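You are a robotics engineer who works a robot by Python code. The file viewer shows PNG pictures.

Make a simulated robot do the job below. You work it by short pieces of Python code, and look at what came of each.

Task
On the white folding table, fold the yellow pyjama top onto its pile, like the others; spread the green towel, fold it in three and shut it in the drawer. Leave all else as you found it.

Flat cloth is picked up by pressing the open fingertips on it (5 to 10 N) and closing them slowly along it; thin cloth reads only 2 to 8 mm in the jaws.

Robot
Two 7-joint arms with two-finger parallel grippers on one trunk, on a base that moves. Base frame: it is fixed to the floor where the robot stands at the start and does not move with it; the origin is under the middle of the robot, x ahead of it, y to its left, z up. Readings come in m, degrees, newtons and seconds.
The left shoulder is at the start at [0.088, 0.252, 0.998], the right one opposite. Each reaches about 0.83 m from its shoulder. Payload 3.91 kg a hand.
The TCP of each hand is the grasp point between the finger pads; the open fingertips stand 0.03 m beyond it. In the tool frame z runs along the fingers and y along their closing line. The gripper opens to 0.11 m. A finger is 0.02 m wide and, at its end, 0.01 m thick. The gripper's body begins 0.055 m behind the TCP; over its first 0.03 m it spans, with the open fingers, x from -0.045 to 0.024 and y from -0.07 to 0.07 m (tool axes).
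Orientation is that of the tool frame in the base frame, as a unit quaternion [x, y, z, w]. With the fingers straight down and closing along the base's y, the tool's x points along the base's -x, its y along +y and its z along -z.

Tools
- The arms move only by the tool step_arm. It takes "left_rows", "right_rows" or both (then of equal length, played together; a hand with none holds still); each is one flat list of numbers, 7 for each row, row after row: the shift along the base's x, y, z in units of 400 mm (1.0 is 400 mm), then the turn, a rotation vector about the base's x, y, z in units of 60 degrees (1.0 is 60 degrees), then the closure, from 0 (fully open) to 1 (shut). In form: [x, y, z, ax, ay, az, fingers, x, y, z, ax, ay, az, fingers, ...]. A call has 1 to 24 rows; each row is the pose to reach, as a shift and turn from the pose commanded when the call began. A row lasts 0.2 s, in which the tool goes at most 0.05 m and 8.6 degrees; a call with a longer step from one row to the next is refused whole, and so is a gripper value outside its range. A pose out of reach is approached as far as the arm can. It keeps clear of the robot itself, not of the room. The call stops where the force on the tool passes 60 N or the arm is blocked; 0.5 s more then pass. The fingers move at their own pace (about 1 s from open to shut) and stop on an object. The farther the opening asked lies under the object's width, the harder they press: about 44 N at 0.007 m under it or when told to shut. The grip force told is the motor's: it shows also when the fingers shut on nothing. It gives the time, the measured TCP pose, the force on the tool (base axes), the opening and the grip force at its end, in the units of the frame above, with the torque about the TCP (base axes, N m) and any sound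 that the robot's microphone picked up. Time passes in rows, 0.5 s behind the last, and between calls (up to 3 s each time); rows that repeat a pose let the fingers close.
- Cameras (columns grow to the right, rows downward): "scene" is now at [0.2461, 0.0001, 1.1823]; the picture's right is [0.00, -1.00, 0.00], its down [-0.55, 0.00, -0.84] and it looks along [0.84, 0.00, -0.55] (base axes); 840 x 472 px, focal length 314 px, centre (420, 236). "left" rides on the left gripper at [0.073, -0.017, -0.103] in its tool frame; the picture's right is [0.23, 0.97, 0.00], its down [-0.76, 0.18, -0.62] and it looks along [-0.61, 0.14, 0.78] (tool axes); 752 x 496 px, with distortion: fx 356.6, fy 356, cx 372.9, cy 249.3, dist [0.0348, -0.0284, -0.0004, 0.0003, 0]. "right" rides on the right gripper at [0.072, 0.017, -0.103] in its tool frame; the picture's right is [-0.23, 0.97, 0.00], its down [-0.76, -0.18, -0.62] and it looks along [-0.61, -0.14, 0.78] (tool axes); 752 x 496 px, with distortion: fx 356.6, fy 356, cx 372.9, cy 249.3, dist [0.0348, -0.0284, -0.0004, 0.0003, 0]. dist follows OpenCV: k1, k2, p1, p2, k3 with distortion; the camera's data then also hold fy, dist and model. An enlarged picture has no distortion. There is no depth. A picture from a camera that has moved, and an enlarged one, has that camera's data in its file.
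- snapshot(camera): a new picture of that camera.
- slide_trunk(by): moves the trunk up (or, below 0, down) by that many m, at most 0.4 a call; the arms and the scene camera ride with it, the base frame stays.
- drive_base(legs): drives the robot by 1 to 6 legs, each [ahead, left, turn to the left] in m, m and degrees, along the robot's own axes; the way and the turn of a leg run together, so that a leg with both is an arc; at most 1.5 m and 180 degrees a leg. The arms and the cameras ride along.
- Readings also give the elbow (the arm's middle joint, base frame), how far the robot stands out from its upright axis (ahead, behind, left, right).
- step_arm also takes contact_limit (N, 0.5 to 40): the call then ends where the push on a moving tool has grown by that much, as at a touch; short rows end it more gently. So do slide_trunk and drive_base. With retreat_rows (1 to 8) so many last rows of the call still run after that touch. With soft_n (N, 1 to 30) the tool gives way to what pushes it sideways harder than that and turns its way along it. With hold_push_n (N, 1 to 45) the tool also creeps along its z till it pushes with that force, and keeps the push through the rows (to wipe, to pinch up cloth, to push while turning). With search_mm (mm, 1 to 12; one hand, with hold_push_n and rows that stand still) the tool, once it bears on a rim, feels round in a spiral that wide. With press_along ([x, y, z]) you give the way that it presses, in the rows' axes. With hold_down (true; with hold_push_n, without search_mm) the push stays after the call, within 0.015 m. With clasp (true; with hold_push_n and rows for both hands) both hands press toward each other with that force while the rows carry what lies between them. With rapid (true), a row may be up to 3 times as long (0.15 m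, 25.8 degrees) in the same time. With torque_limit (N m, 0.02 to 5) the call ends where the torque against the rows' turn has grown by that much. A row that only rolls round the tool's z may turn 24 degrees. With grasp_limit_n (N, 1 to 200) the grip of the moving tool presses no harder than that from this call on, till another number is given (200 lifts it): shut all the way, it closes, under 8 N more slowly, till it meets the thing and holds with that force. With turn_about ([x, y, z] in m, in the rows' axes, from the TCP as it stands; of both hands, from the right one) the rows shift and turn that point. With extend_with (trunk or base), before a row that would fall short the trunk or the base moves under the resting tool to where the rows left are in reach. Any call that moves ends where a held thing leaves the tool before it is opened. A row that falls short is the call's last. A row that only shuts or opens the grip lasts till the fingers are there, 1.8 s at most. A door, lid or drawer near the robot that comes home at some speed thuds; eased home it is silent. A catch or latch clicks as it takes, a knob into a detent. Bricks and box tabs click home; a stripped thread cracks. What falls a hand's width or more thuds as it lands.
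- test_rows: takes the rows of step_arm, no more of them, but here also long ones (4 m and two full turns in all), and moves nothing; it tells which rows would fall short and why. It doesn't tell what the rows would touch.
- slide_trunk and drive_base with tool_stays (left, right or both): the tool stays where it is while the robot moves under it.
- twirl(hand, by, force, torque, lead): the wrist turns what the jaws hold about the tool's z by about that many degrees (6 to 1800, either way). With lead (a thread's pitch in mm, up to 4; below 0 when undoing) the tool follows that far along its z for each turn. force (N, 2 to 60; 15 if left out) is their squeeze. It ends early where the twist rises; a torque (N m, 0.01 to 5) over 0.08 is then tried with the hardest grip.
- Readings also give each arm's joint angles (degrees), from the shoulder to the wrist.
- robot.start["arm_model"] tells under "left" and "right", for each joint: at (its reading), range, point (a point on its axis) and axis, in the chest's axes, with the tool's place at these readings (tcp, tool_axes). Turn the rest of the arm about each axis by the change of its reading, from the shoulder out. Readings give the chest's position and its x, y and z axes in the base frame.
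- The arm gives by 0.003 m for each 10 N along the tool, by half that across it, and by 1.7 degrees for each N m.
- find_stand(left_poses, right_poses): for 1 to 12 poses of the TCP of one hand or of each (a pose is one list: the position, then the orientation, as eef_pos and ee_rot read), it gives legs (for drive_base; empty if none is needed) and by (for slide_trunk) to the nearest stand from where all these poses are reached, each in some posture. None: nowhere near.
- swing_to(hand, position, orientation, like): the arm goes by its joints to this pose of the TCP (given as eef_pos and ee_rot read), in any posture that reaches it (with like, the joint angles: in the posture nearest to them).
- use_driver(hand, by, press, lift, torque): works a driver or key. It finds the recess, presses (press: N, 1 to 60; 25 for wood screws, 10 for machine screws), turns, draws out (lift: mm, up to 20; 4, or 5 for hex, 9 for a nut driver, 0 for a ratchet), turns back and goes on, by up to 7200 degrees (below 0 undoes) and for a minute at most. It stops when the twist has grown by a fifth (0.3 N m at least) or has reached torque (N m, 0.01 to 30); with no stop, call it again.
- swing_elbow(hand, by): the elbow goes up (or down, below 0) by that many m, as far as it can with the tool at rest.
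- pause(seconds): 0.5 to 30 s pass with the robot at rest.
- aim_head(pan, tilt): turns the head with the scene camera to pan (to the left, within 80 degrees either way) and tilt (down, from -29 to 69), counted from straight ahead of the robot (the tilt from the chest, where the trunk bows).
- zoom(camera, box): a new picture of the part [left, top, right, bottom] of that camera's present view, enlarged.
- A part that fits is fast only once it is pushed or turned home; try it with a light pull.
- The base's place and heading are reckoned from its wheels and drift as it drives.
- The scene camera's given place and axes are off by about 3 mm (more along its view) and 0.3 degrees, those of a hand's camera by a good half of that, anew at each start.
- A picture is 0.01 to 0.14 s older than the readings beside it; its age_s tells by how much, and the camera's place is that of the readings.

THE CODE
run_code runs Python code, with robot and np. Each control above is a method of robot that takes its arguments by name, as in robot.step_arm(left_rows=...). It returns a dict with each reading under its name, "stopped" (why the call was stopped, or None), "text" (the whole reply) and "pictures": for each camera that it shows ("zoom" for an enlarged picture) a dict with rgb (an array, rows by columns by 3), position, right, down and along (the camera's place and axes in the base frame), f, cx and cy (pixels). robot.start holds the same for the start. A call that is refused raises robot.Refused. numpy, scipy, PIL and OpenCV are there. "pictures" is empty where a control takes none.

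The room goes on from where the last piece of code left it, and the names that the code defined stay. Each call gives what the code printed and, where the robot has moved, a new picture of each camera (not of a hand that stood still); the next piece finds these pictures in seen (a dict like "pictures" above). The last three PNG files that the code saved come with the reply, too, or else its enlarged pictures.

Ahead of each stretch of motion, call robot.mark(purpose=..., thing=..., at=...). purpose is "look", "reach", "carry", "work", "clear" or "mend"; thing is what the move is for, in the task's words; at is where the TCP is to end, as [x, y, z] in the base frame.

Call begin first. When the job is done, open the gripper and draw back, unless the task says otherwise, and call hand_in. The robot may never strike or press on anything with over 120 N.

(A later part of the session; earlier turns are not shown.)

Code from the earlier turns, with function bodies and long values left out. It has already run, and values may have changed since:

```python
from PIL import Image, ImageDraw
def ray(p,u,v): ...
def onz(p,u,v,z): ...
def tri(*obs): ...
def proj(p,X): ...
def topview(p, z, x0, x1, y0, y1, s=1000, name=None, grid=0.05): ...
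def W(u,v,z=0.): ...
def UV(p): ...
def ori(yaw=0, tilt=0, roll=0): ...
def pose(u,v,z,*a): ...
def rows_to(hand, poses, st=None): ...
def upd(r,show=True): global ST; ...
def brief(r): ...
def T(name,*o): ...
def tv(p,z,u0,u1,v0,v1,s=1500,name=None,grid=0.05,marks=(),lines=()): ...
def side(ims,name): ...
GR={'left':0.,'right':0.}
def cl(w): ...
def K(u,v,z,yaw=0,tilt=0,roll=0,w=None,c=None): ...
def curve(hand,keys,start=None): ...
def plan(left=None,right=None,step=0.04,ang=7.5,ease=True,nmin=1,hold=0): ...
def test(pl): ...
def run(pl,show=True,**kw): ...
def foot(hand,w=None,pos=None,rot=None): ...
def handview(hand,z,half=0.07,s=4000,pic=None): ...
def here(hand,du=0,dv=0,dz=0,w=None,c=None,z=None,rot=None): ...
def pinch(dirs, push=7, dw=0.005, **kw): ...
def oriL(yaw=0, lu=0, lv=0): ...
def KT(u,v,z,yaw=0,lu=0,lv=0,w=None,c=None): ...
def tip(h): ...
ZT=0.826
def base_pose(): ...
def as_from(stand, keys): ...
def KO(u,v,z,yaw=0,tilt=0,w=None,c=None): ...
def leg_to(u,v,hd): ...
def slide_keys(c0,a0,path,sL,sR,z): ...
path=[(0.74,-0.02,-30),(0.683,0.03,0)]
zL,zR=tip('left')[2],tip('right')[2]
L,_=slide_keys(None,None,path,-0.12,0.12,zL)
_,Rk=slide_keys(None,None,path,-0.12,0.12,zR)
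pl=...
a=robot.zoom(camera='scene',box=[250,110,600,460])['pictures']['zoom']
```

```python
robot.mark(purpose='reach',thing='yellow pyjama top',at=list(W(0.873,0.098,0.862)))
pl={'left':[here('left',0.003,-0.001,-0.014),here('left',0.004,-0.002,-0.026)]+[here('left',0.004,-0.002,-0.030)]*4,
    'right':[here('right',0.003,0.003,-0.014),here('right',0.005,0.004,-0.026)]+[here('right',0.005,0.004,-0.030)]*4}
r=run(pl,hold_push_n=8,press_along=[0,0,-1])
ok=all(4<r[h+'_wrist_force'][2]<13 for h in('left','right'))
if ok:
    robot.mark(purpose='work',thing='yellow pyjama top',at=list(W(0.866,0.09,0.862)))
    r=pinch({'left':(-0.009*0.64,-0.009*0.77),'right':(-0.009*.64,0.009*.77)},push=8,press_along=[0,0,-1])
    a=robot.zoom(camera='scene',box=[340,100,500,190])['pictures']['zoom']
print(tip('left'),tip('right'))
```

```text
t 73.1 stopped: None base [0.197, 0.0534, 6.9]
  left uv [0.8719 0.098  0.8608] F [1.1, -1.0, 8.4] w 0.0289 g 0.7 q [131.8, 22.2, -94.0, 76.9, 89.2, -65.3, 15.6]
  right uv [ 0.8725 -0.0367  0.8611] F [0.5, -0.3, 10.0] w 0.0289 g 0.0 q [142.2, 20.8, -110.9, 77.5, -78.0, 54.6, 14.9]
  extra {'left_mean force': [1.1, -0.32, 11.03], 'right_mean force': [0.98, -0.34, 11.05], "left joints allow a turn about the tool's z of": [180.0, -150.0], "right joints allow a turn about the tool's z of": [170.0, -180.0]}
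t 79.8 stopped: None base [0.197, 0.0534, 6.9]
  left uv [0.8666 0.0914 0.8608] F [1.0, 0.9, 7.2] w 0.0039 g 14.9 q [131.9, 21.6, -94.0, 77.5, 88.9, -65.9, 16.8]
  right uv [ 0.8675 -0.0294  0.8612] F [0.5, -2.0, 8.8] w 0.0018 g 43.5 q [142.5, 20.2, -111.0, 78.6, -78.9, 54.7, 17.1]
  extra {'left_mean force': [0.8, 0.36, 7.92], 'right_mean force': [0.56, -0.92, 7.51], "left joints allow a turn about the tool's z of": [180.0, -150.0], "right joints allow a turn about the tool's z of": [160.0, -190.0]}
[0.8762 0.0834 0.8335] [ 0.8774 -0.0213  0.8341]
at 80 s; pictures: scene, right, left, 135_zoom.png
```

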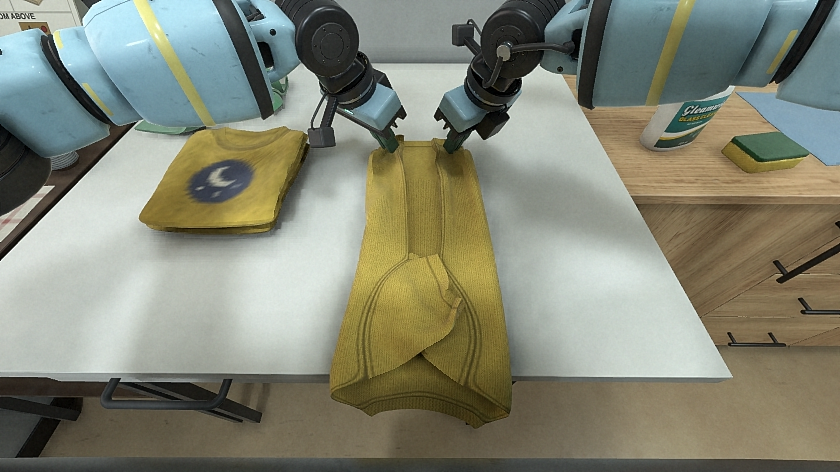

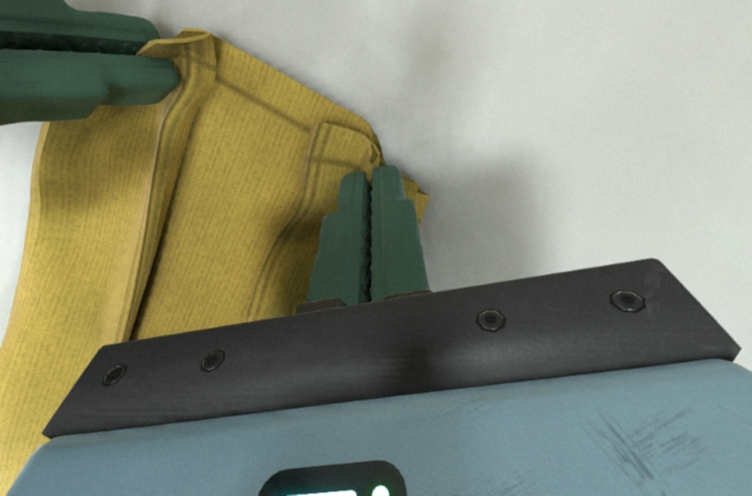

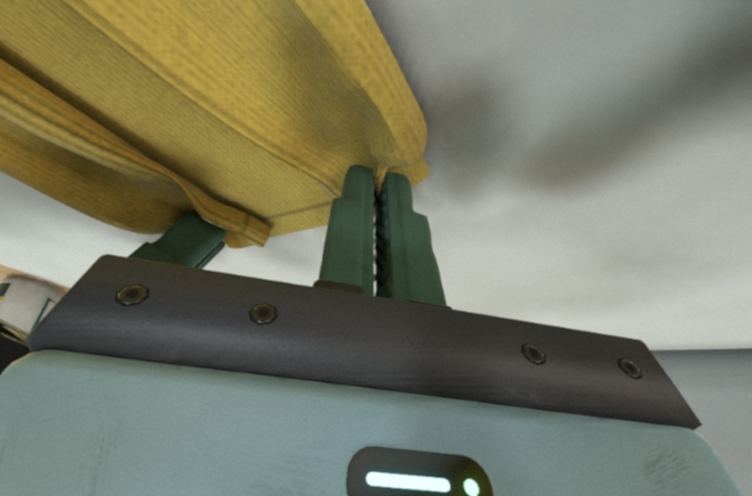

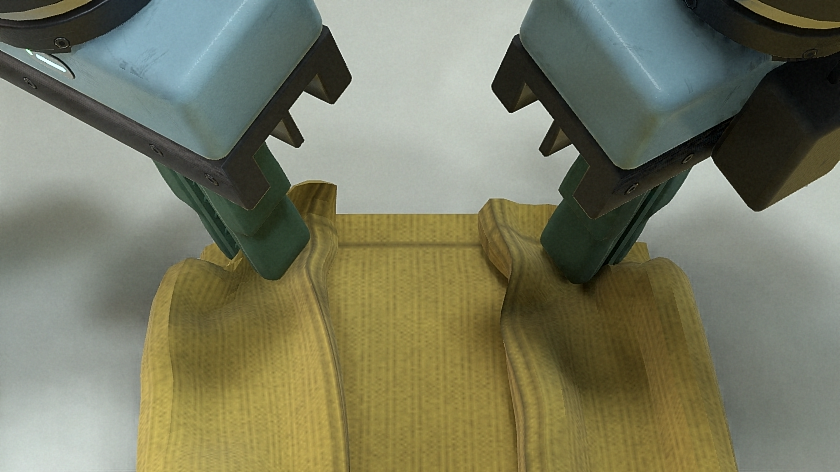

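```python
robot.mark(purpose='work',thing='yellow pyjama top',at=list(W(0.69,0.10,1.035)))
pl=plan(left=[KT(0.866,0.086,ZT+0.028,-42,19,-16),KT(0.79,0.091,ZT+0.11,-62,22,-18),KT(0.70,0.092,ZT+0.183,-85,26,-19)],
        right=[KT(0.867,-0.024,ZT+0.028,-138,19,16),KT(0.79,-0.029,ZT+0.11,-118,22,18),KT(0.70,-0.030,ZT+0.183,-95,26,19)],step=0.025,ang=6.5)
print(test(pl))
```

```text
(12, 'every row is in reach')
at 80 s; pictures: scene
```

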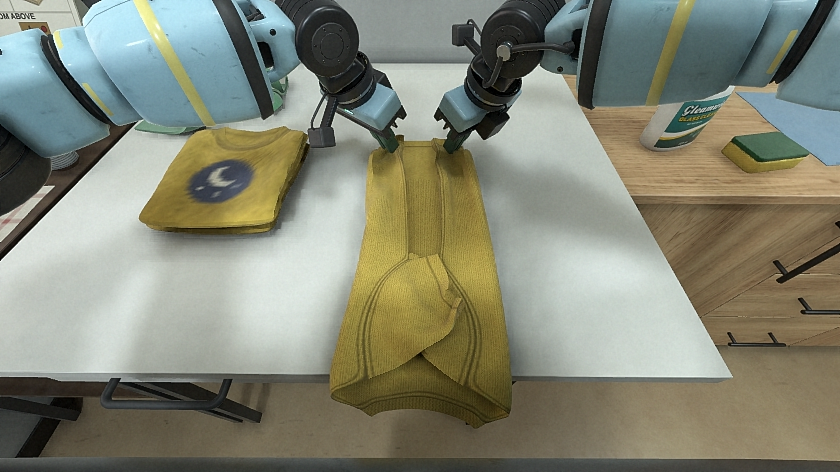

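```python
r=run(pl)
```

```text
t 82.6 stopped: None base [0.197, 0.0534, 6.9]
  left uv [0.6876 0.1013 1.0289] F [0.2, -1.4, -0.1] w 0.0039 g 14.8 q [151.3, 36.4, -83.2, 116.5, 94.8, -77.6, -1.0]
  right uv [ 0.6866 -0.0402  1.03  ] F [0.5, -0.1, 0.9] w 0.0018 g 43.7 q [153.8, 36.7, -85.8, 116.4, -83.3, 76.3, -0.8]
  extra {"left joints allow a turn about the tool's z of": [170.0, -170.0], "right joints allow a turn about the tool's z of": [170.0, -170.0]}
at 83 s; pictures: scene, right, left
```

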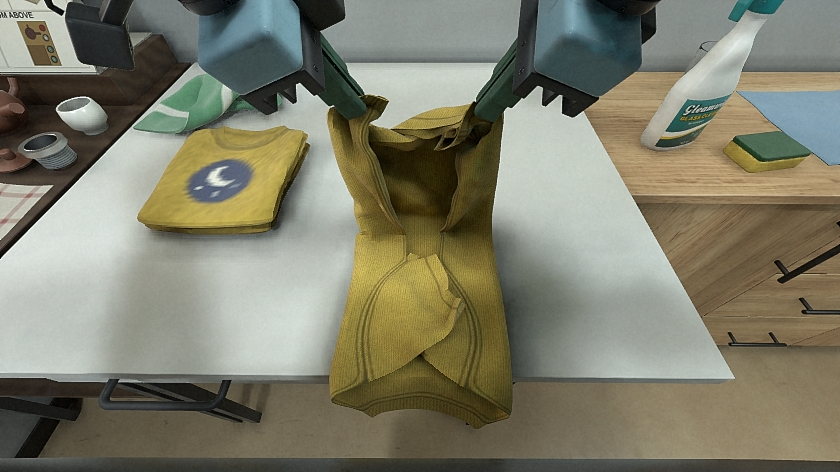

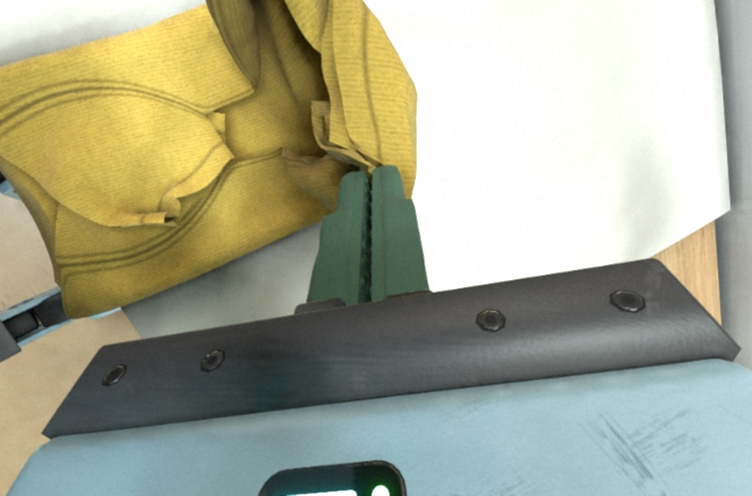

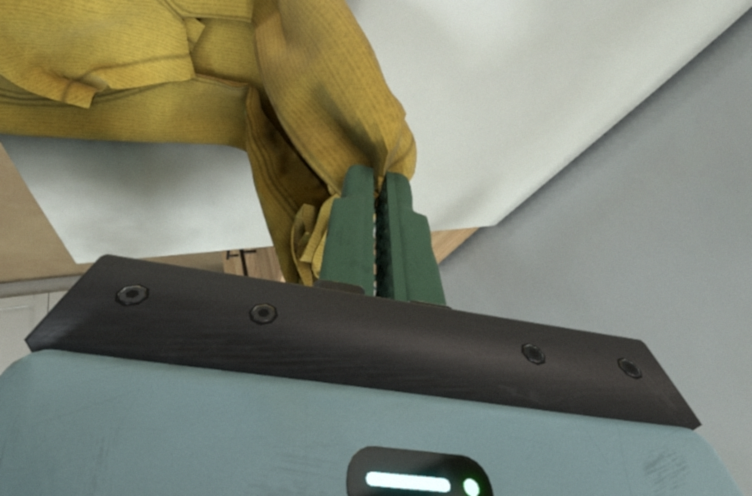

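```python
B1=robot.zoom(camera='scene',box=[280,70,560,260])['pictures']['zoom']
B2=robot.zoom(camera='right',box=[170,0,470,260])['pictures']['zoom']
B3=robot.zoom(camera='left',box=[170,0,470,300])['pictures']['zoom']
```

```text
at 83 s; pictures: 141_zoom.png, 142_zoom.png, 143_zoom.png
```

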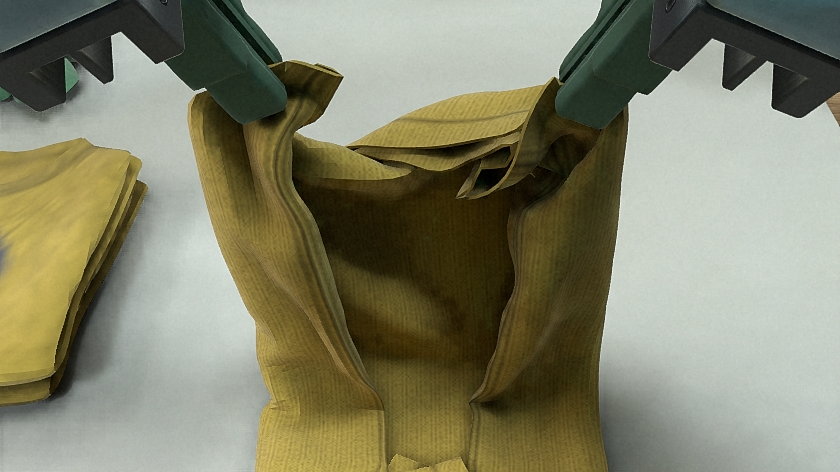

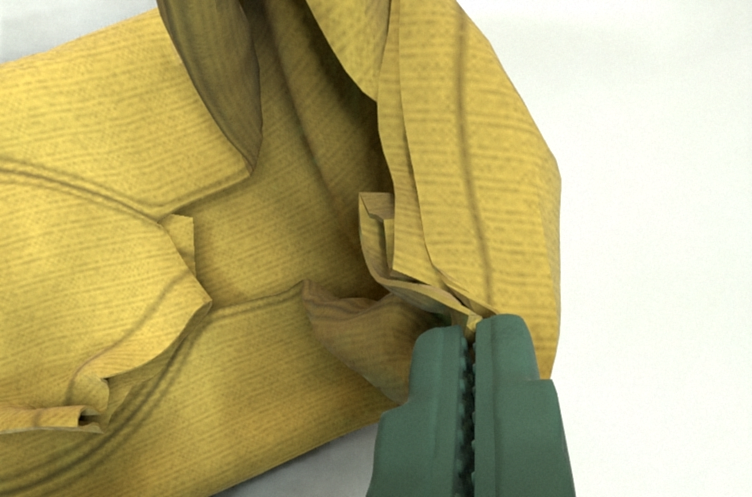

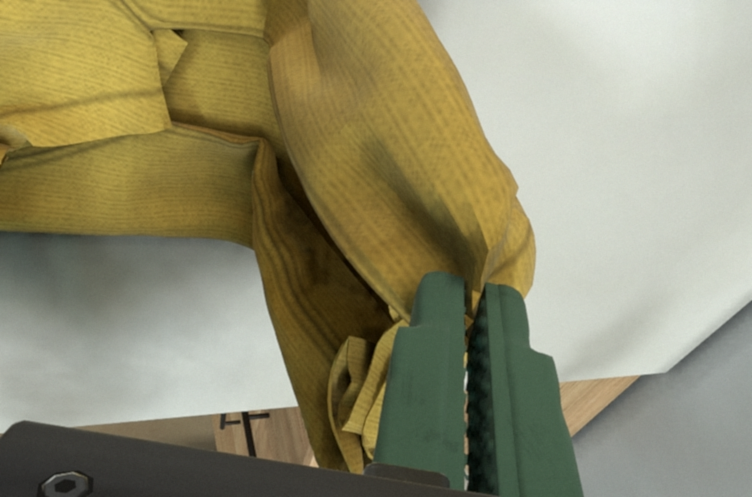

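```python
robot.mark(purpose='work',thing='yellow pyjama top',at=list(W(0.687,0.10,1.03)))
r=upd(robot.drive_base(legs=[leg_to(0.03,0.03,0)],tool_stays='both'));print(UV(base_pose()[0]))
robot.mark(purpose='work',thing='yellow pyjama top',at=list(W(0.62,0.11,0.99)))
pl=plan(left=[KT(0.645,0.104,ZT+0.150,-38,44,-14)],right=[KT(0.645,-0.042,ZT+0.150,-142,44,14)],step=0.02,ang=7)
print(test(pl))
r=run(pl)
```

```text
t 86.8 stopped: None base [0.0263, 0.0344, 6.9]
  left uv [0.6884 0.0999 1.0287] F [0.2, -1.1, 0.1] w 0.0039 g 14.7 q [144.4, 23.9, -85.6, 77.2, 94.2, -74.7, -29.5]
  right uv [ 0.687  -0.0405  1.0294] F [0.2, 0.0, 0.8] w 0.0018 g 44.0 q [146.0, 23.7, -87.9, 77.4, -84.6, 73.7, -28.3]
[0.0301 0.0311 0.    ]
(9, 'every row is in reach')
t 89.3 stopped: None base [0.0263, 0.0344, 6.9]
  left uv [0.6236 0.1111 0.9969] F [0.6, -0.9, 0.3] w 0.0036 g 14.6 q [144.5, 34.3, -89.8, 110.2, 67.7, -71.7, 44.1]
  right uv [ 0.624  -0.0484  0.9967] F [0.8, 0.2, 0.7] w 0.0018 g 44.3 q [146.8, 33.4, -92.7, 109.7, -111.4, 69.9, 44.7]
  extra {"left joints allow a turn about the tool's z of": [220.0, -160.0], "right joints allow a turn about the tool's z of": [160.0, -220.0]}
at 89 s; pictures: scene, right, left
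```

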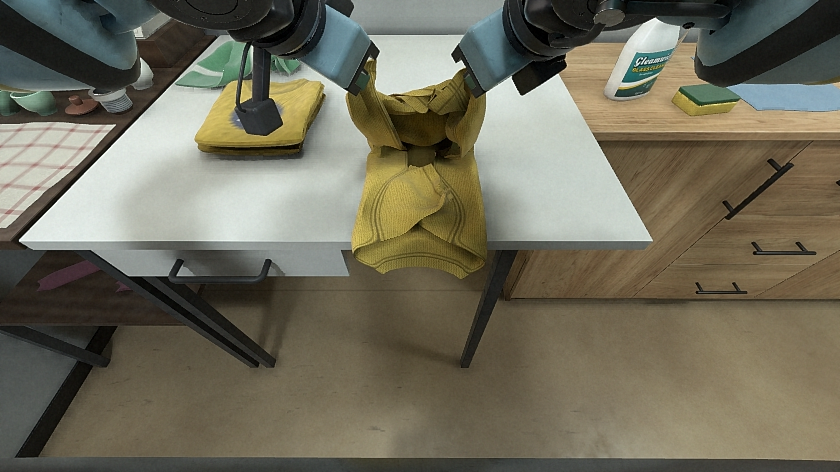

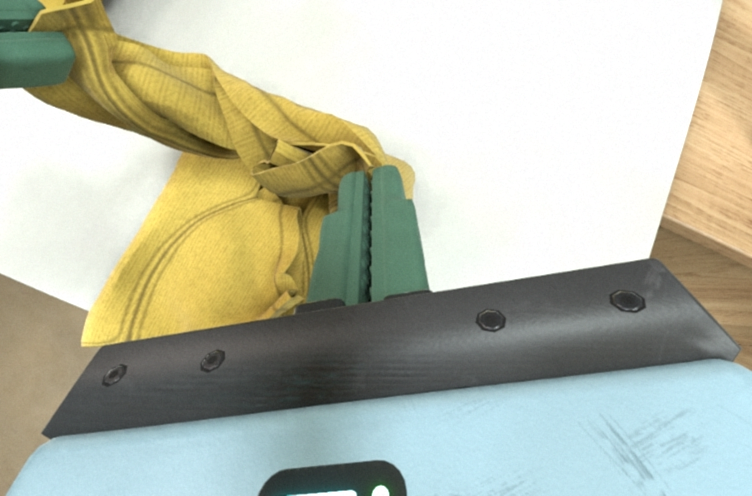

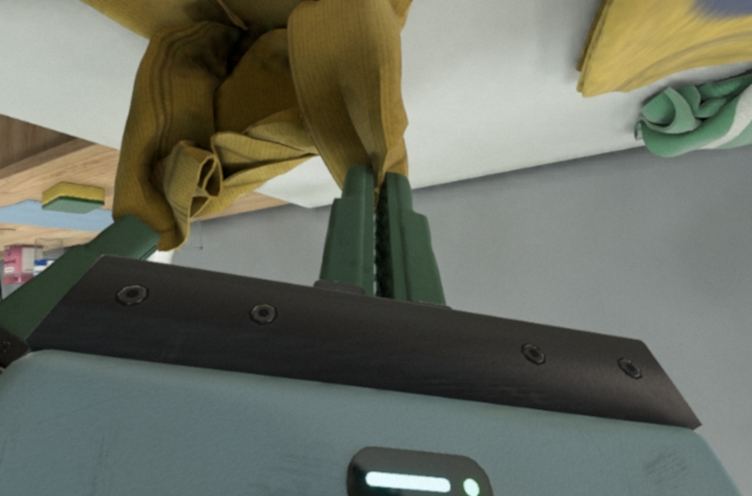

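```python
B1=robot.zoom(camera='scene',box=[310,40,530,200])['pictures']['zoom']
B2=robot.zoom(camera='right',box=[20,0,440,280])['pictures']['zoom']
B3=robot.zoom(camera='left',box=[80,0,460,270])['pictures']['zoom']
```

```text
at 89 s; pictures: 148_zoom.png, 149_zoom.png, 150_zoom.png
```

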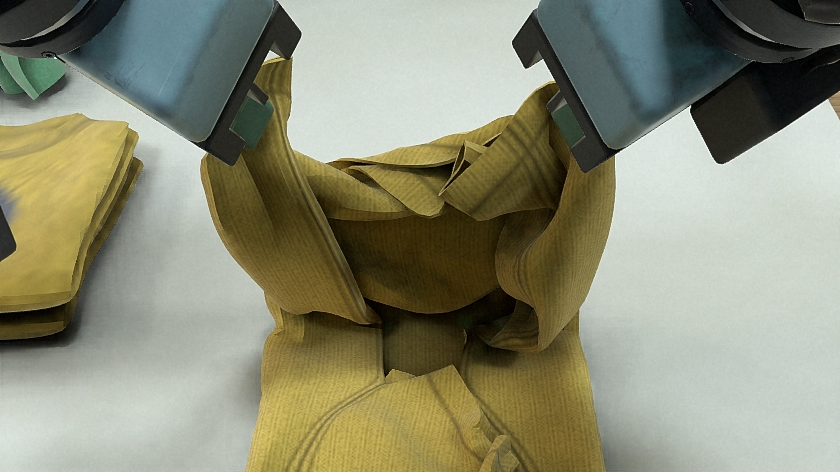

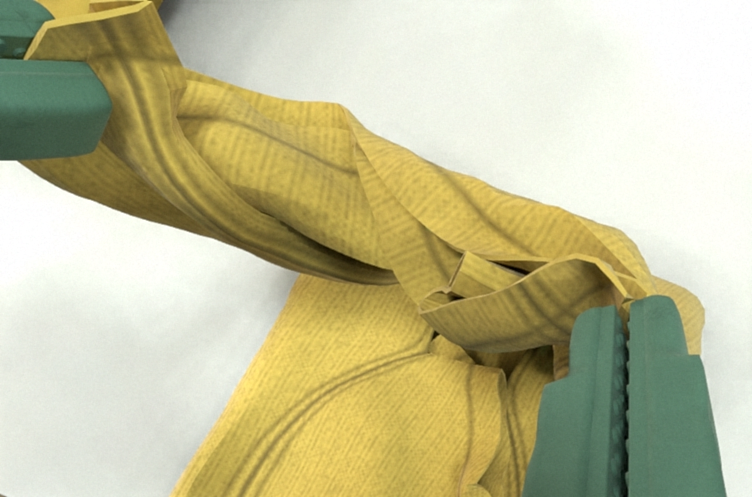

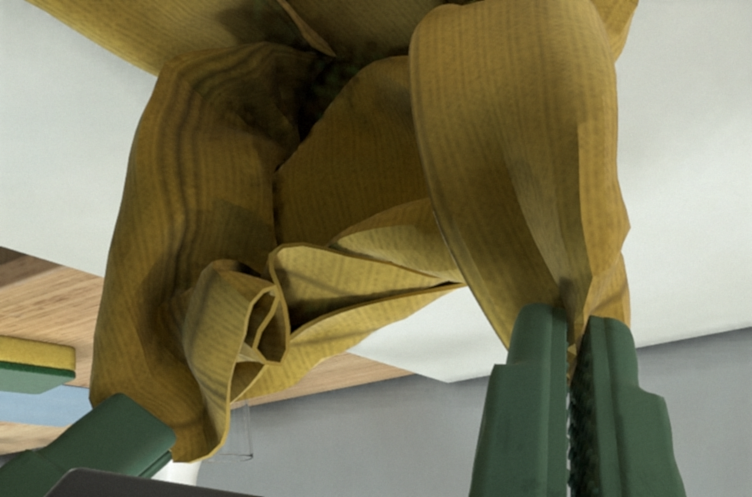

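```python
robot.mark(purpose='work',thing='yellow pyjama top',at=list(W(0.49,0.11,0.877)))
pl=plan(left=[KT(0.595,0.105,ZT+0.118,-38,48,-14),KT(0.512,0.103,ZT+0.036,-38,50,-14)],right=[KT(0.595,-0.044,ZT+0.118,-142,48,14),KT(0.512,-0.043,ZT+0.036,-142,50,14)],step=0.018,ang=7)
print(test(pl))
r=run(pl)
B1=robot.zoom(camera='scene',box=[310,130,530,300])['pictures']['zoom']
```

```text
(12, 'every row is in reach')
t 92.1 stopped: None base [0.0263, 0.0344, 6.9]
  left uv [0.4896 0.109  0.881 ] F [0.7, -1.0, 0.0] w 0.0036 g 14.1 q [135.9, 35.0, -99.7, 142.6, 40.2, -85.5, 75.4]
  right uv [ 0.4896 -0.0496  0.8806] F [1.1, 0.6, 0.8] w 0.0018 g 43.9 q [137.8, 34.8, -101.8, 142.7, -140.1, 83.9, 76.7]
  extra {"left joints allow a turn about the tool's z of": [270.0, -150.0], "right joints allow a turn about the tool's z of": [140.0, -270.0]}
at 92 s; pictures: scene, right, left, 153_zoom.png
```

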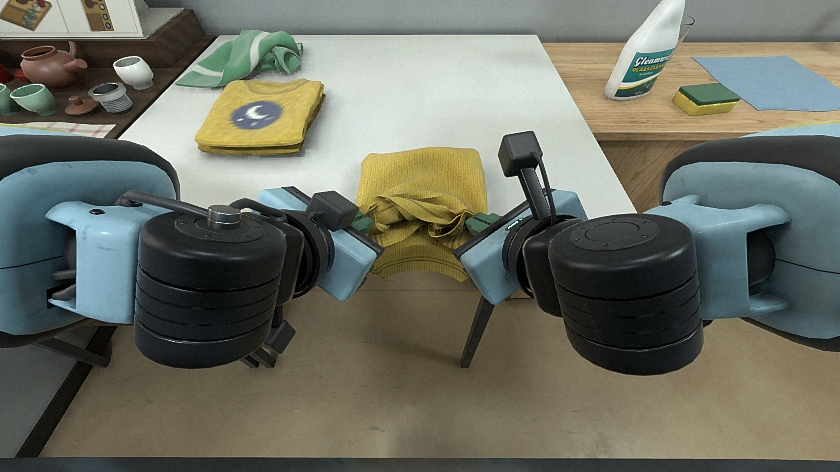

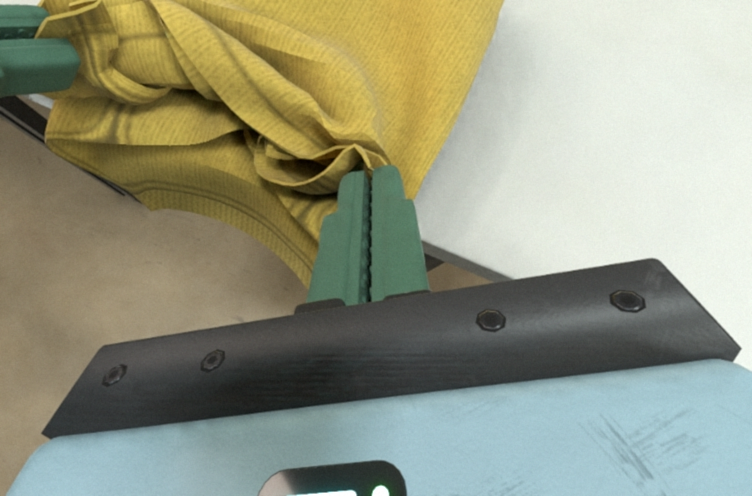

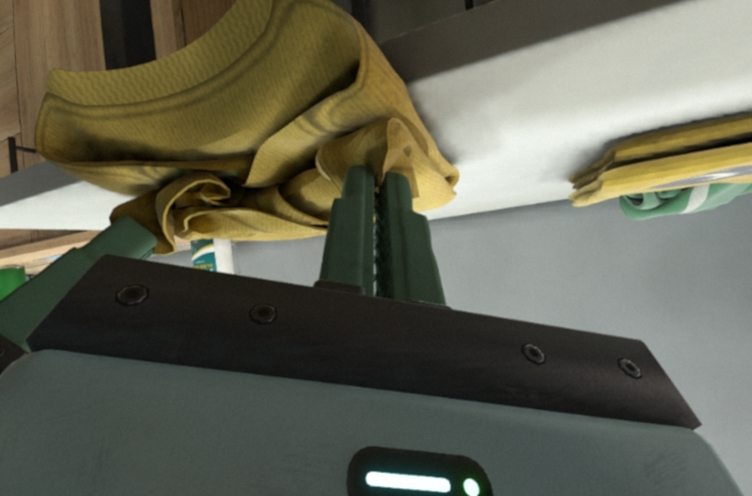

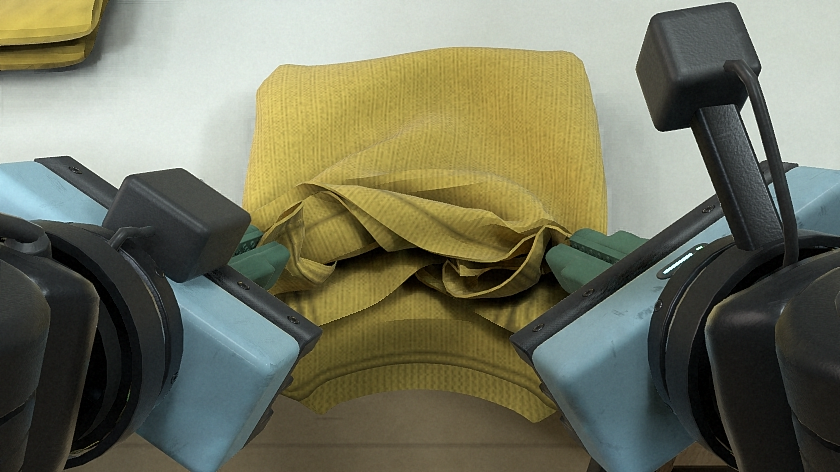

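```python
side([tv(B1,0.845,0.42,0.75,-0.12,0.18,2000),tv(seen['right'],0.845,0.42,0.75,-0.12,0.18,2000)],'m.png')
T('collar R',(B1,537,422),(seen['left'],47,70))
T('collar L',(B1,322,414),(seen['right'],150,208))
T('sleeve cross',(B1,418,272),(seen['left'],250,184),(seen['right'],243,131))
print(tip('left'),tip('right'))
for p in((290,64),(450,46),(570,52)):print(UV(onz(B1,*p,0.845)))
```

```text
collar R [ 0.4711 -0.027   0.7894] [0.0013, 0.0013]
collar L [0.4811 0.0777 0.783 ] [0.0002, 0.0002]
sleeve cross [0.525  0.0285 0.8414] [0.0022, 0.0024, 0.0026]
[0.5122 0.1027 0.8624] [ 0.5123 -0.0431  0.8621]
[0.6746 0.1034 0.845 ]
[0.6913 0.0114 0.845 ]
[ 0.6854 -0.0581  0.845 ]
at 92 s; pictures: m.png
```

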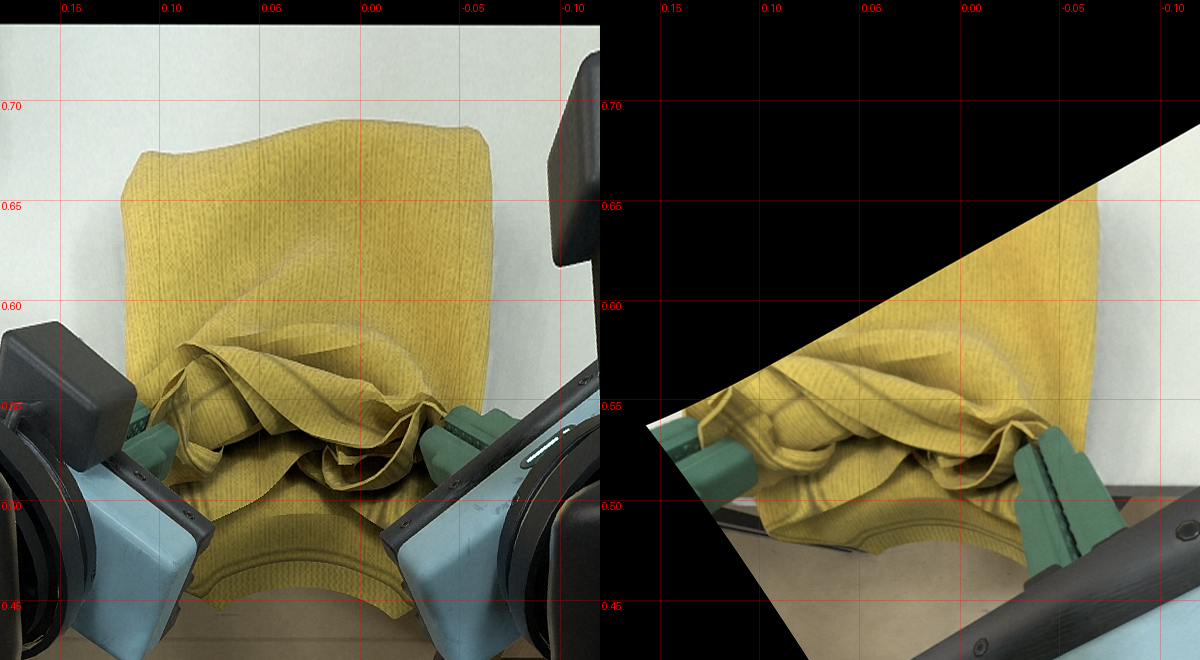

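```python
robot.mark(purpose='work',thing='yellow pyjama top',at=list(W(0.48,0.11,0.868)))
pl=plan(left=[KT(0.503,0.105,ZT+0.022,-38,50,-14)],right=[KT(0.501,-0.044,ZT+0.022,-142,50,14)],step=0.008,ease=False)
print(test(pl))
r=run(pl,show=False)
robot.mark(purpose='clear',thing='yellow pyjama top',at=list(W(0.53,0.13,0.93)))
first={h:[here(h,w=0.018)] for h in('left','right')}
GR['left']=GR['right']=cl(0.018)
pl=plan(left=[KT(0.488,0.112,ZT+0.030,-38,44,-14,w=0.03),KT(0.49,0.125,ZT+0.075,-45,28,-18),KT(0.55,0.115,ZT+0.085,-60,12,-20)],
        right=[KT(0.486,-0.051,ZT+0.030,-142,44,14,w=0.03),KT(0.49,-0.064,ZT+0.075,-135,28,18),KT(0.55,-0.055,ZT+0.085,-120,12,20)],step=0.025,ang=7.5)
pl={h:first[h]+pl[h] for h in pl}
print(test(pl))
r=run(pl)
B1=robot.zoom(camera='scene',box=[310,130,530,300])['pictures']['zoom']
```

```text
(3, 'left hand would fall short: row 3 (row 3: joint 4 at its end (1 is at the shoulder); short by 0.005 m and 0.0 degrees; the last pose is in reach with the trunk moved by 0.05 m; with extend_with the robot looks for a place from which the rows are in reach)\nright hand would fall short: row 3 (row 3: joint 4 at its end (1 is at the shoulder); short by 0.007 m and 0.0 degrees; the last pose is in reach with the trunk moved by 0.05 m; with extend_with the robot looks for a place from which the rows are in reach)')
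(9, 'left hand would fall short: row 2, 3 (row 2: joint 4 at its end (1 is at the shoulder); short by 0.01 m and 2.0 degrees; another posture of the arm reaches the last pose; with extend_with the robot looks for a place from which the rows are in reach)\nright hand would fall short: row 2, 3 (row 2: joint 4 at its end (1 is at the shoulder); short by 0.01 m and 2.0 degrees; another posture of the arm reaches the last pose; with extend_with the robot looks for a place from which the rows are in reach)')
t 94.3 stopped: None base [0.0263, 0.0344, 6.9]
  left uv [0.4821 0.1102 0.87  ] F [0.6, -0.6, 0.0] w 0.0237 g 0.0 q [134.3, 34.8, -100.7, 143.8, 38.1, -86.5, 76.5]
  right uv [ 0.4813 -0.0495  0.8718] F [0.7, 0.6, 0.6] w 0.0239 g 0.0 q [136.4, 34.1, -102.3, 143.7, -141.1, 85.6, 78.2]
  extra {'left hand out of reach, approached as far as the arm can': 'row 2 (row 2: joint 4 at its end (1 is at the shoulder); short by 0.01 m and 2.0 degrees)', 'right hand out of reach, approached as far as the arm can': 'row 2 (row 2: joint 4 at its end (1 is at the shoulder); short by 0.01 m and 2.0 degrees)', "left joints allow a turn about the tool's z of": [270.0, -150.0], "right joints allow a turn about the tool's z of": [140.0, -270.0]}
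at 94 s; pictures: scene, right, left, 159_zoom.png
```

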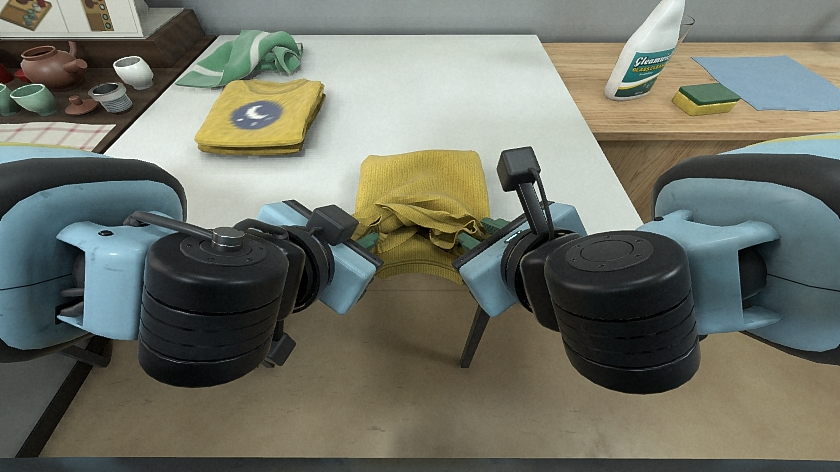

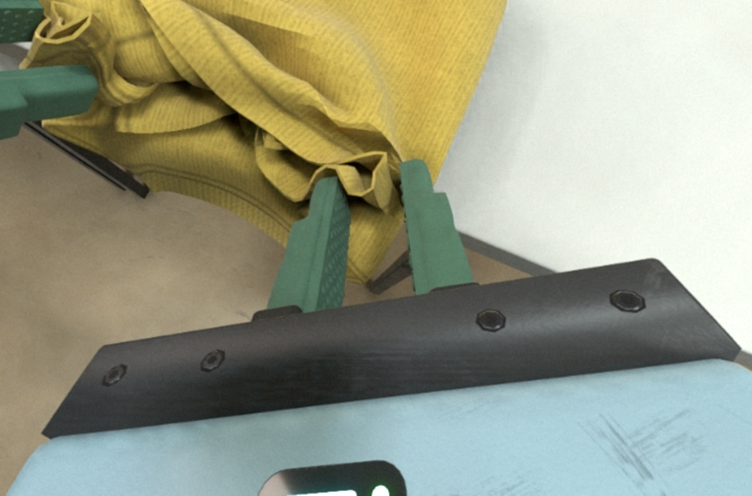

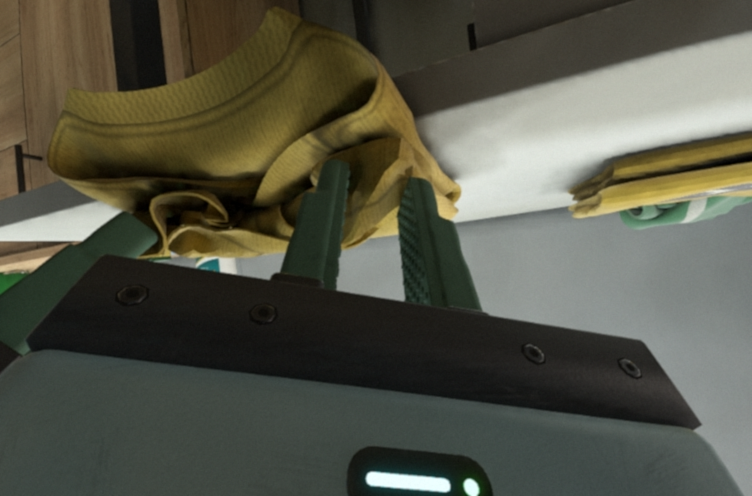

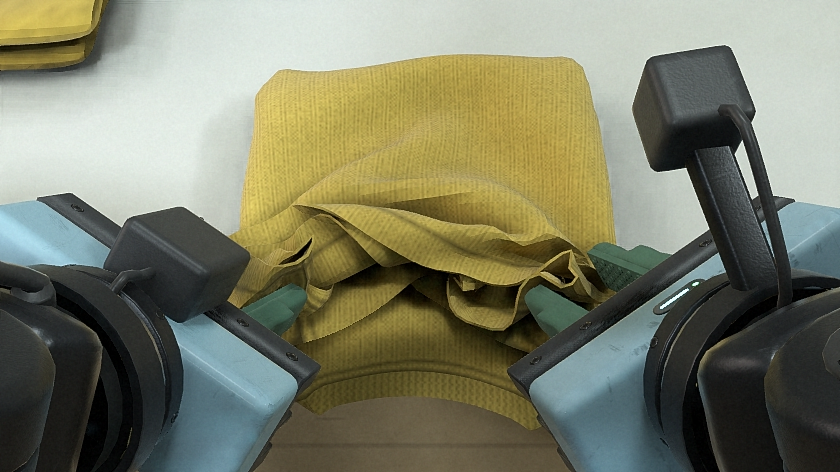

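```python
def go(pl,**kw):
    n,t=test(pl)
    if not t.startswith('every row'):
        print('NOT RUN',n,t);return None
    return run(pl,**kw)
def Zm(cam,box): return robot.zoom(camera=cam,box=box)['pictures']['zoom']
def Sn(cam): return robot.snapshot(camera=cam)['pictures'][cam]
GR['left']=GR['right']=cl(0.024)
robot.mark(purpose='clear',thing='yellow pyjama top',at=list(W(0.56,0.13,0.94)))
pl=plan(left=[KT(0.501,0.110,ZT+0.055,-40,40,-16,w=0.028),KT(0.53,0.12,ZT+0.088,-50,24,-19),KT(0.58,0.115,ZT+0.088,-62,10,-22)],
        right=[KT(0.50,-0.050,ZT+0.055,-140,40,16,w=0.028),KT(0.53,-0.06,ZT+0.088,-130,24,19),KT(0.58,-0.055,ZT+0.088,-118,10,22)],step=0.025,ang=7.5)
r=go(pl)
B1=Zm('scene',[310,130,530,300])
```

```text
t 96.4 stopped: None base [0.0262, 0.0344, 6.9]
  left uv [0.5746 0.1259 0.9419] F [-0.4, -1.4, 0.0] w 0.0278 g 0.1 q [139.5, 37.9, -87.9, 102.6, 103.1, -73.5, 3.8]
  right uv [ 0.5746 -0.0659  0.9416] F [-0.1, -0.1, 0.6] w 0.0278 g 0.0 q [141.6, 37.8, -90.8, 102.3, -75.1, 71.5, 2.8]
  extra {"left joints allow a turn about the tool's z of": [170.0, -170.0], "right joints allow a turn about the tool's z of": [180.0, -170.0]}
at 96 s; pictures: scene, right, left, 163_zoom.png
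```

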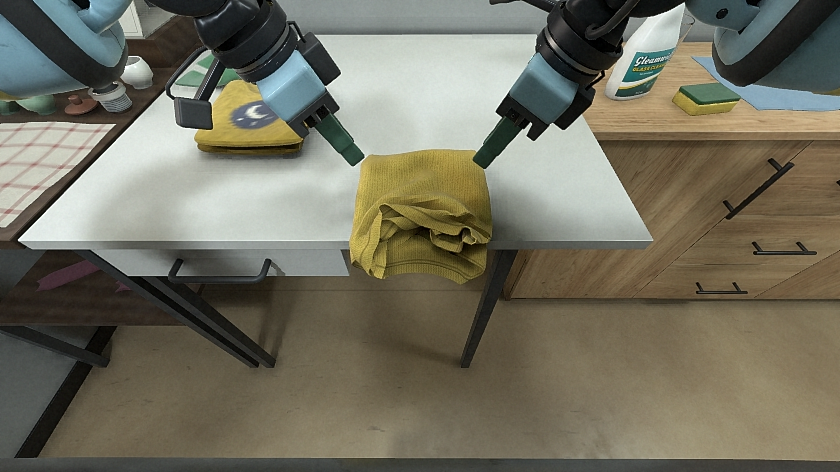

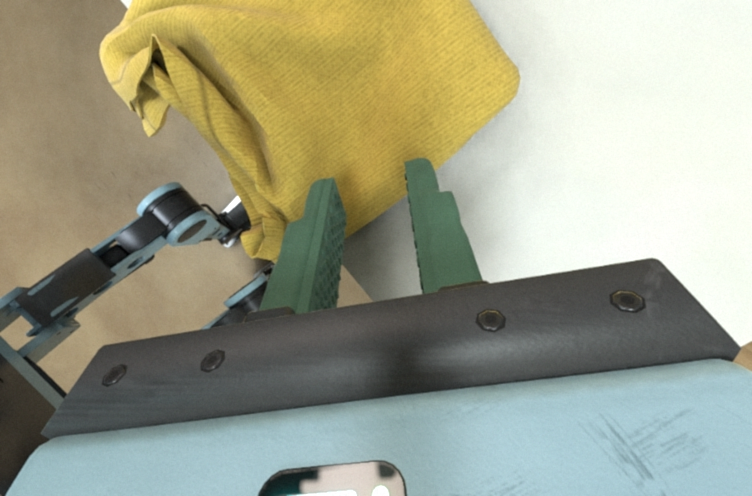

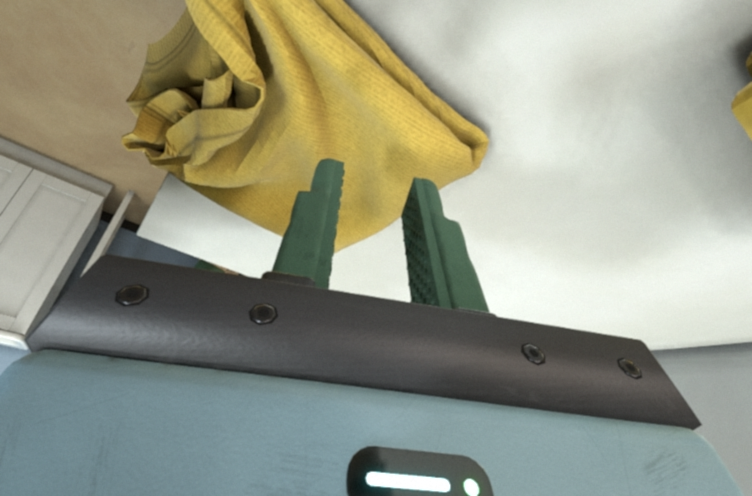

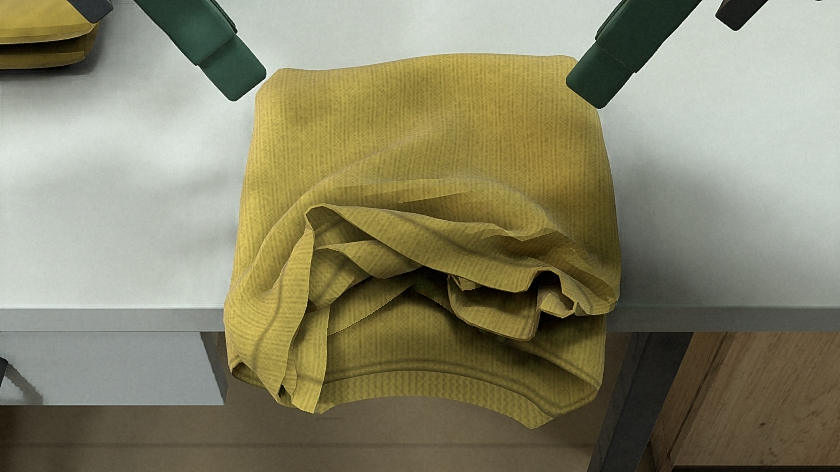

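```python
robot.mark(purpose='mend',thing='yellow pyjama top',at=list(W(0.63,0.10,0.865)))
pl=plan(left=[KT(0.622,0.092,0.875,-80,3,-21),KT(0.628,0.087,0.843,-90,0,-20)],right=[KT(0.622,-0.038,0.875,-100,3,21),KT(0.628,-0.033,0.843,-90,0,20)],step=0.03,hold=4)
r=go(pl,hold_push_n=4,press_along=[0,0,-1])
print(tip('left'),tip('right'))
if r and all(2<r[h+'_wrist_force'][2]<9 for h in('left','right')):
    robot.mark(purpose='mend',thing='yellow pyjama top',at=list(W(0.705,0.10,0.865)))
    pl=plan(left=[here('left',0.078)],right=[here('right',0.078)],step=0.014)
    r=go(pl,hold_push_n=4,press_along=[0,0,-1])
    B1=Zm('scene',[310,100,530,270])
```

```text
t 98.8 stopped: None base [0.0263, 0.0344, 6.9]
  left uv [0.6278 0.0974 0.8664] F [-0.3, -0.9, 4.7] w 0.0278 g 0.0 q [129.4, 25.8, -87.5, 81.6, 103.5, -78.0, -34.9]
  right uv [ 0.6272 -0.0437  0.8842] F [0.2, -0.3, 1.1] w 0.0278 g 0.0 q [133.0, 26.2, -90.0, 81.3, -73.0, 77.7, -35.5]
  extra {'left_mean force': [-0.91, -0.83, 6.75], 'right_mean force': [0.24, -0.21, 0.95], "left joints allow a turn about the tool's z of": [130.0, -230.0], "right joints allow a turn about the tool's z of": [230.0, -130.0]}
[0.6279 0.0873 0.8382] [ 0.6273 -0.0335  0.856 ]
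at 99 s; pictures: scene, right, left
```

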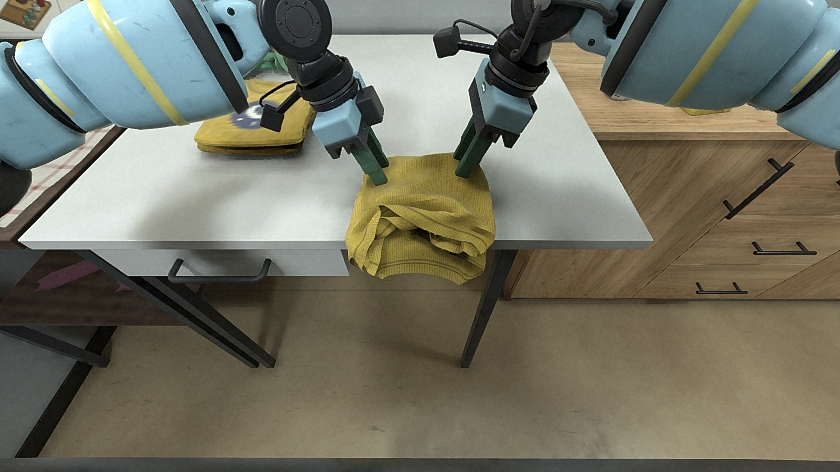

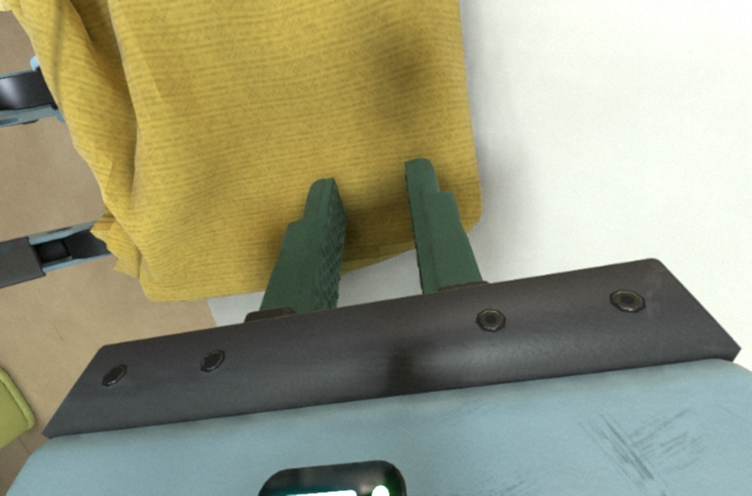

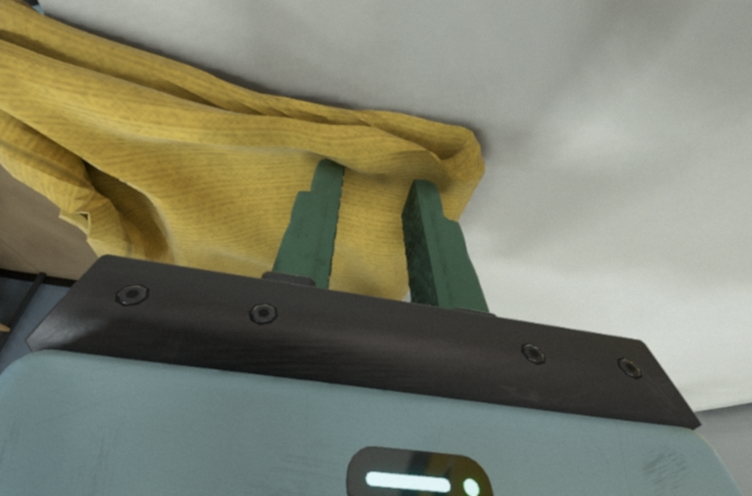

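```python
pl={'right':[here('right',dz=-0.008),here('right',dz=-0.014)]+[here('right',dz=-0.015)]*3}
r=run(pl,hold_push_n=4,press_along=[0,0,-1])
print(tip('left'),tip('right'))
if r and all(2<r[h+'_wrist_force'][2]<9 for h in('left','right')):
    robot.mark(purpose='mend',thing='yellow pyjama top',at=list(W(0.705,0.10,0.865)))
    pl=plan(left=[here('left',0.078)],right=[here('right',0.078)],step=0.014)
    r=go(pl,hold_push_n=4,press_along=[0,0,-1])
    B1=Zm('scene',[310,100,530,270])
```

```text
t 100.0 stopped: None base [0.0263, 0.0344, 6.9]
  left uv [0.6278 0.0974 0.8664] F [-0.2, -1.5, 5.0] w 0.0278 g 0.2 q [129.3, 25.8, -87.5, 81.6, 103.5, -78.0, -34.9]
  right uv [ 0.6272 -0.0438  0.8727] F [0.2, -0.1, 2.1] w 0.0278 g 0.0 q [132.0, 26.3, -90.4, 81.7, -73.8, 76.7, -35.5]
  extra {'left_mean force': [-0.4, -1.33, 4.66], 'right_mean force': [0.29, -0.05, 1.81], "right joints allow a turn about the tool's z of": [230.0, -130.0]}
[0.6279 0.0873 0.8382] [ 0.6273 -0.0336  0.8445]
t 102.1 stopped: None base [0.0263, 0.0344, 6.9]
  left uv [0.7054 0.0969 0.8677] F [-1.2, -1.2, 4.2] w 0.0276 g 0.0 q [128.2, 13.7, -85.0, 52.6, 103.9, -83.2, -51.5]
  right uv [ 0.7051 -0.0437  0.8699] F [-0.9, 0.1, 2.5] w 0.0278 g 0.0 q [130.1, 14.4, -88.9, 53.0, -72.5, 81.7, -51.8]
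  extra {"left joints allow a turn about the tool's z of": [120.0, -230.0], "right joints allow a turn about the tool's z of": [230.0, -120.0]}
at 102 s; pictures: scene, right, left, 171_zoom.png
```

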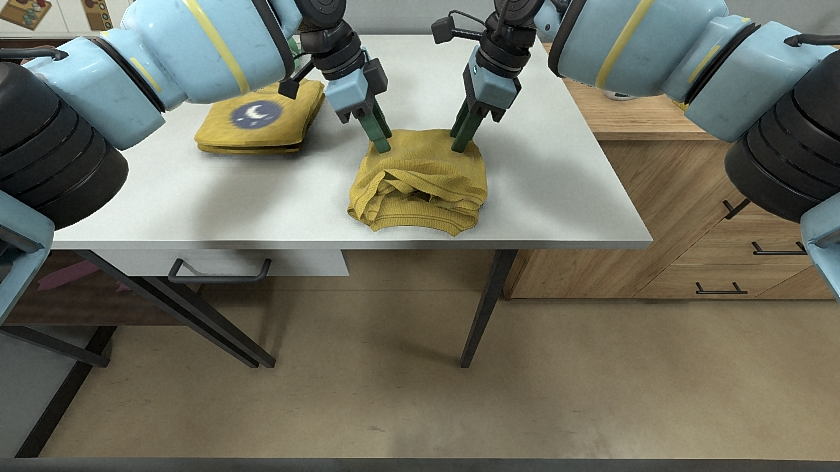

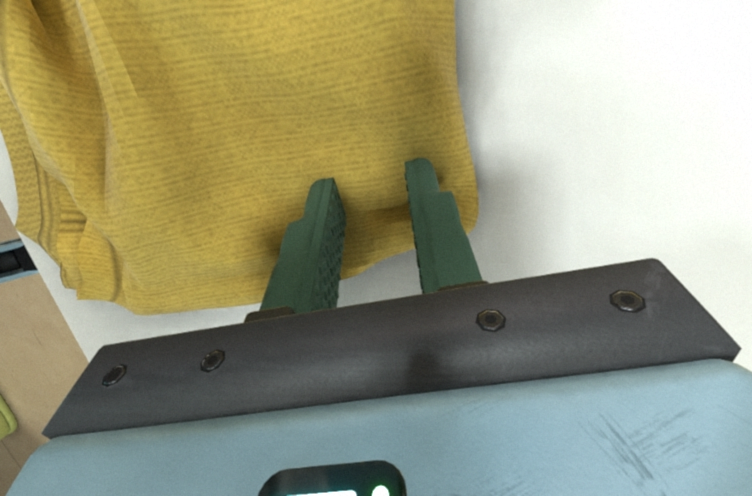

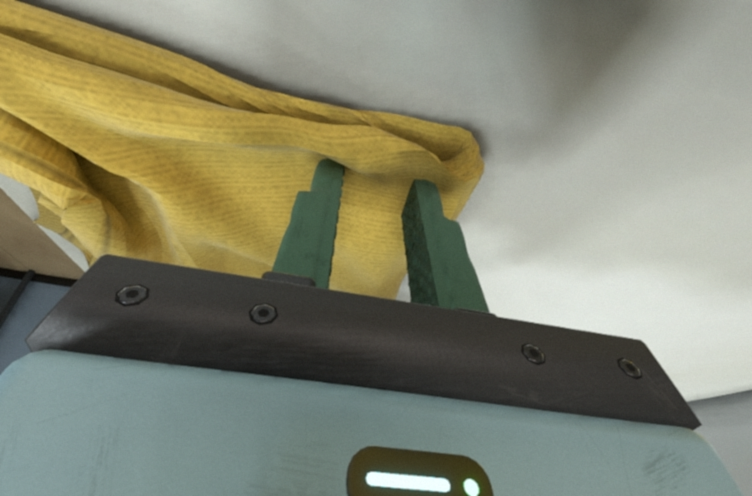

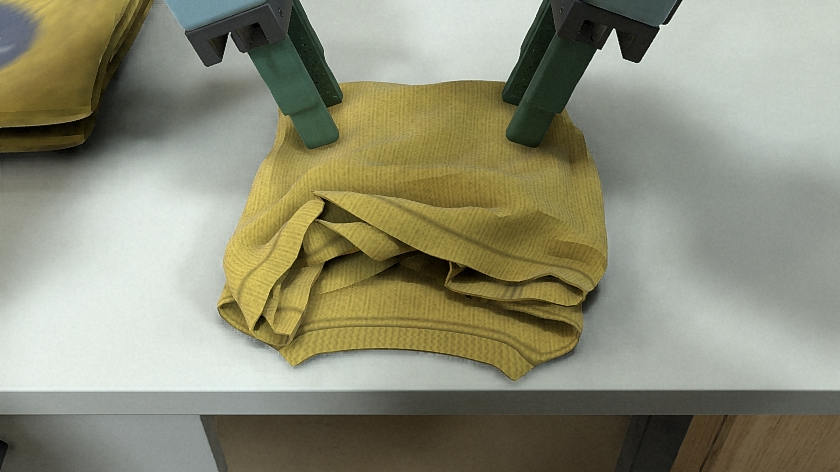

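```python
B2=Zm('scene',[340,150,430,240])
B3=Zm('scene',[410,150,500,240])
tv(B1,0.845,0.50,0.80,-0.12,0.18,2600,'m.png',grid=0.02)
Image.fromarray(B2['rgb']).save('b2.png');Image.fromarray(B3['rgb']).save('b3.png')
```

```text
at 105 s; pictures: m.png, b2.png, b3.png
```

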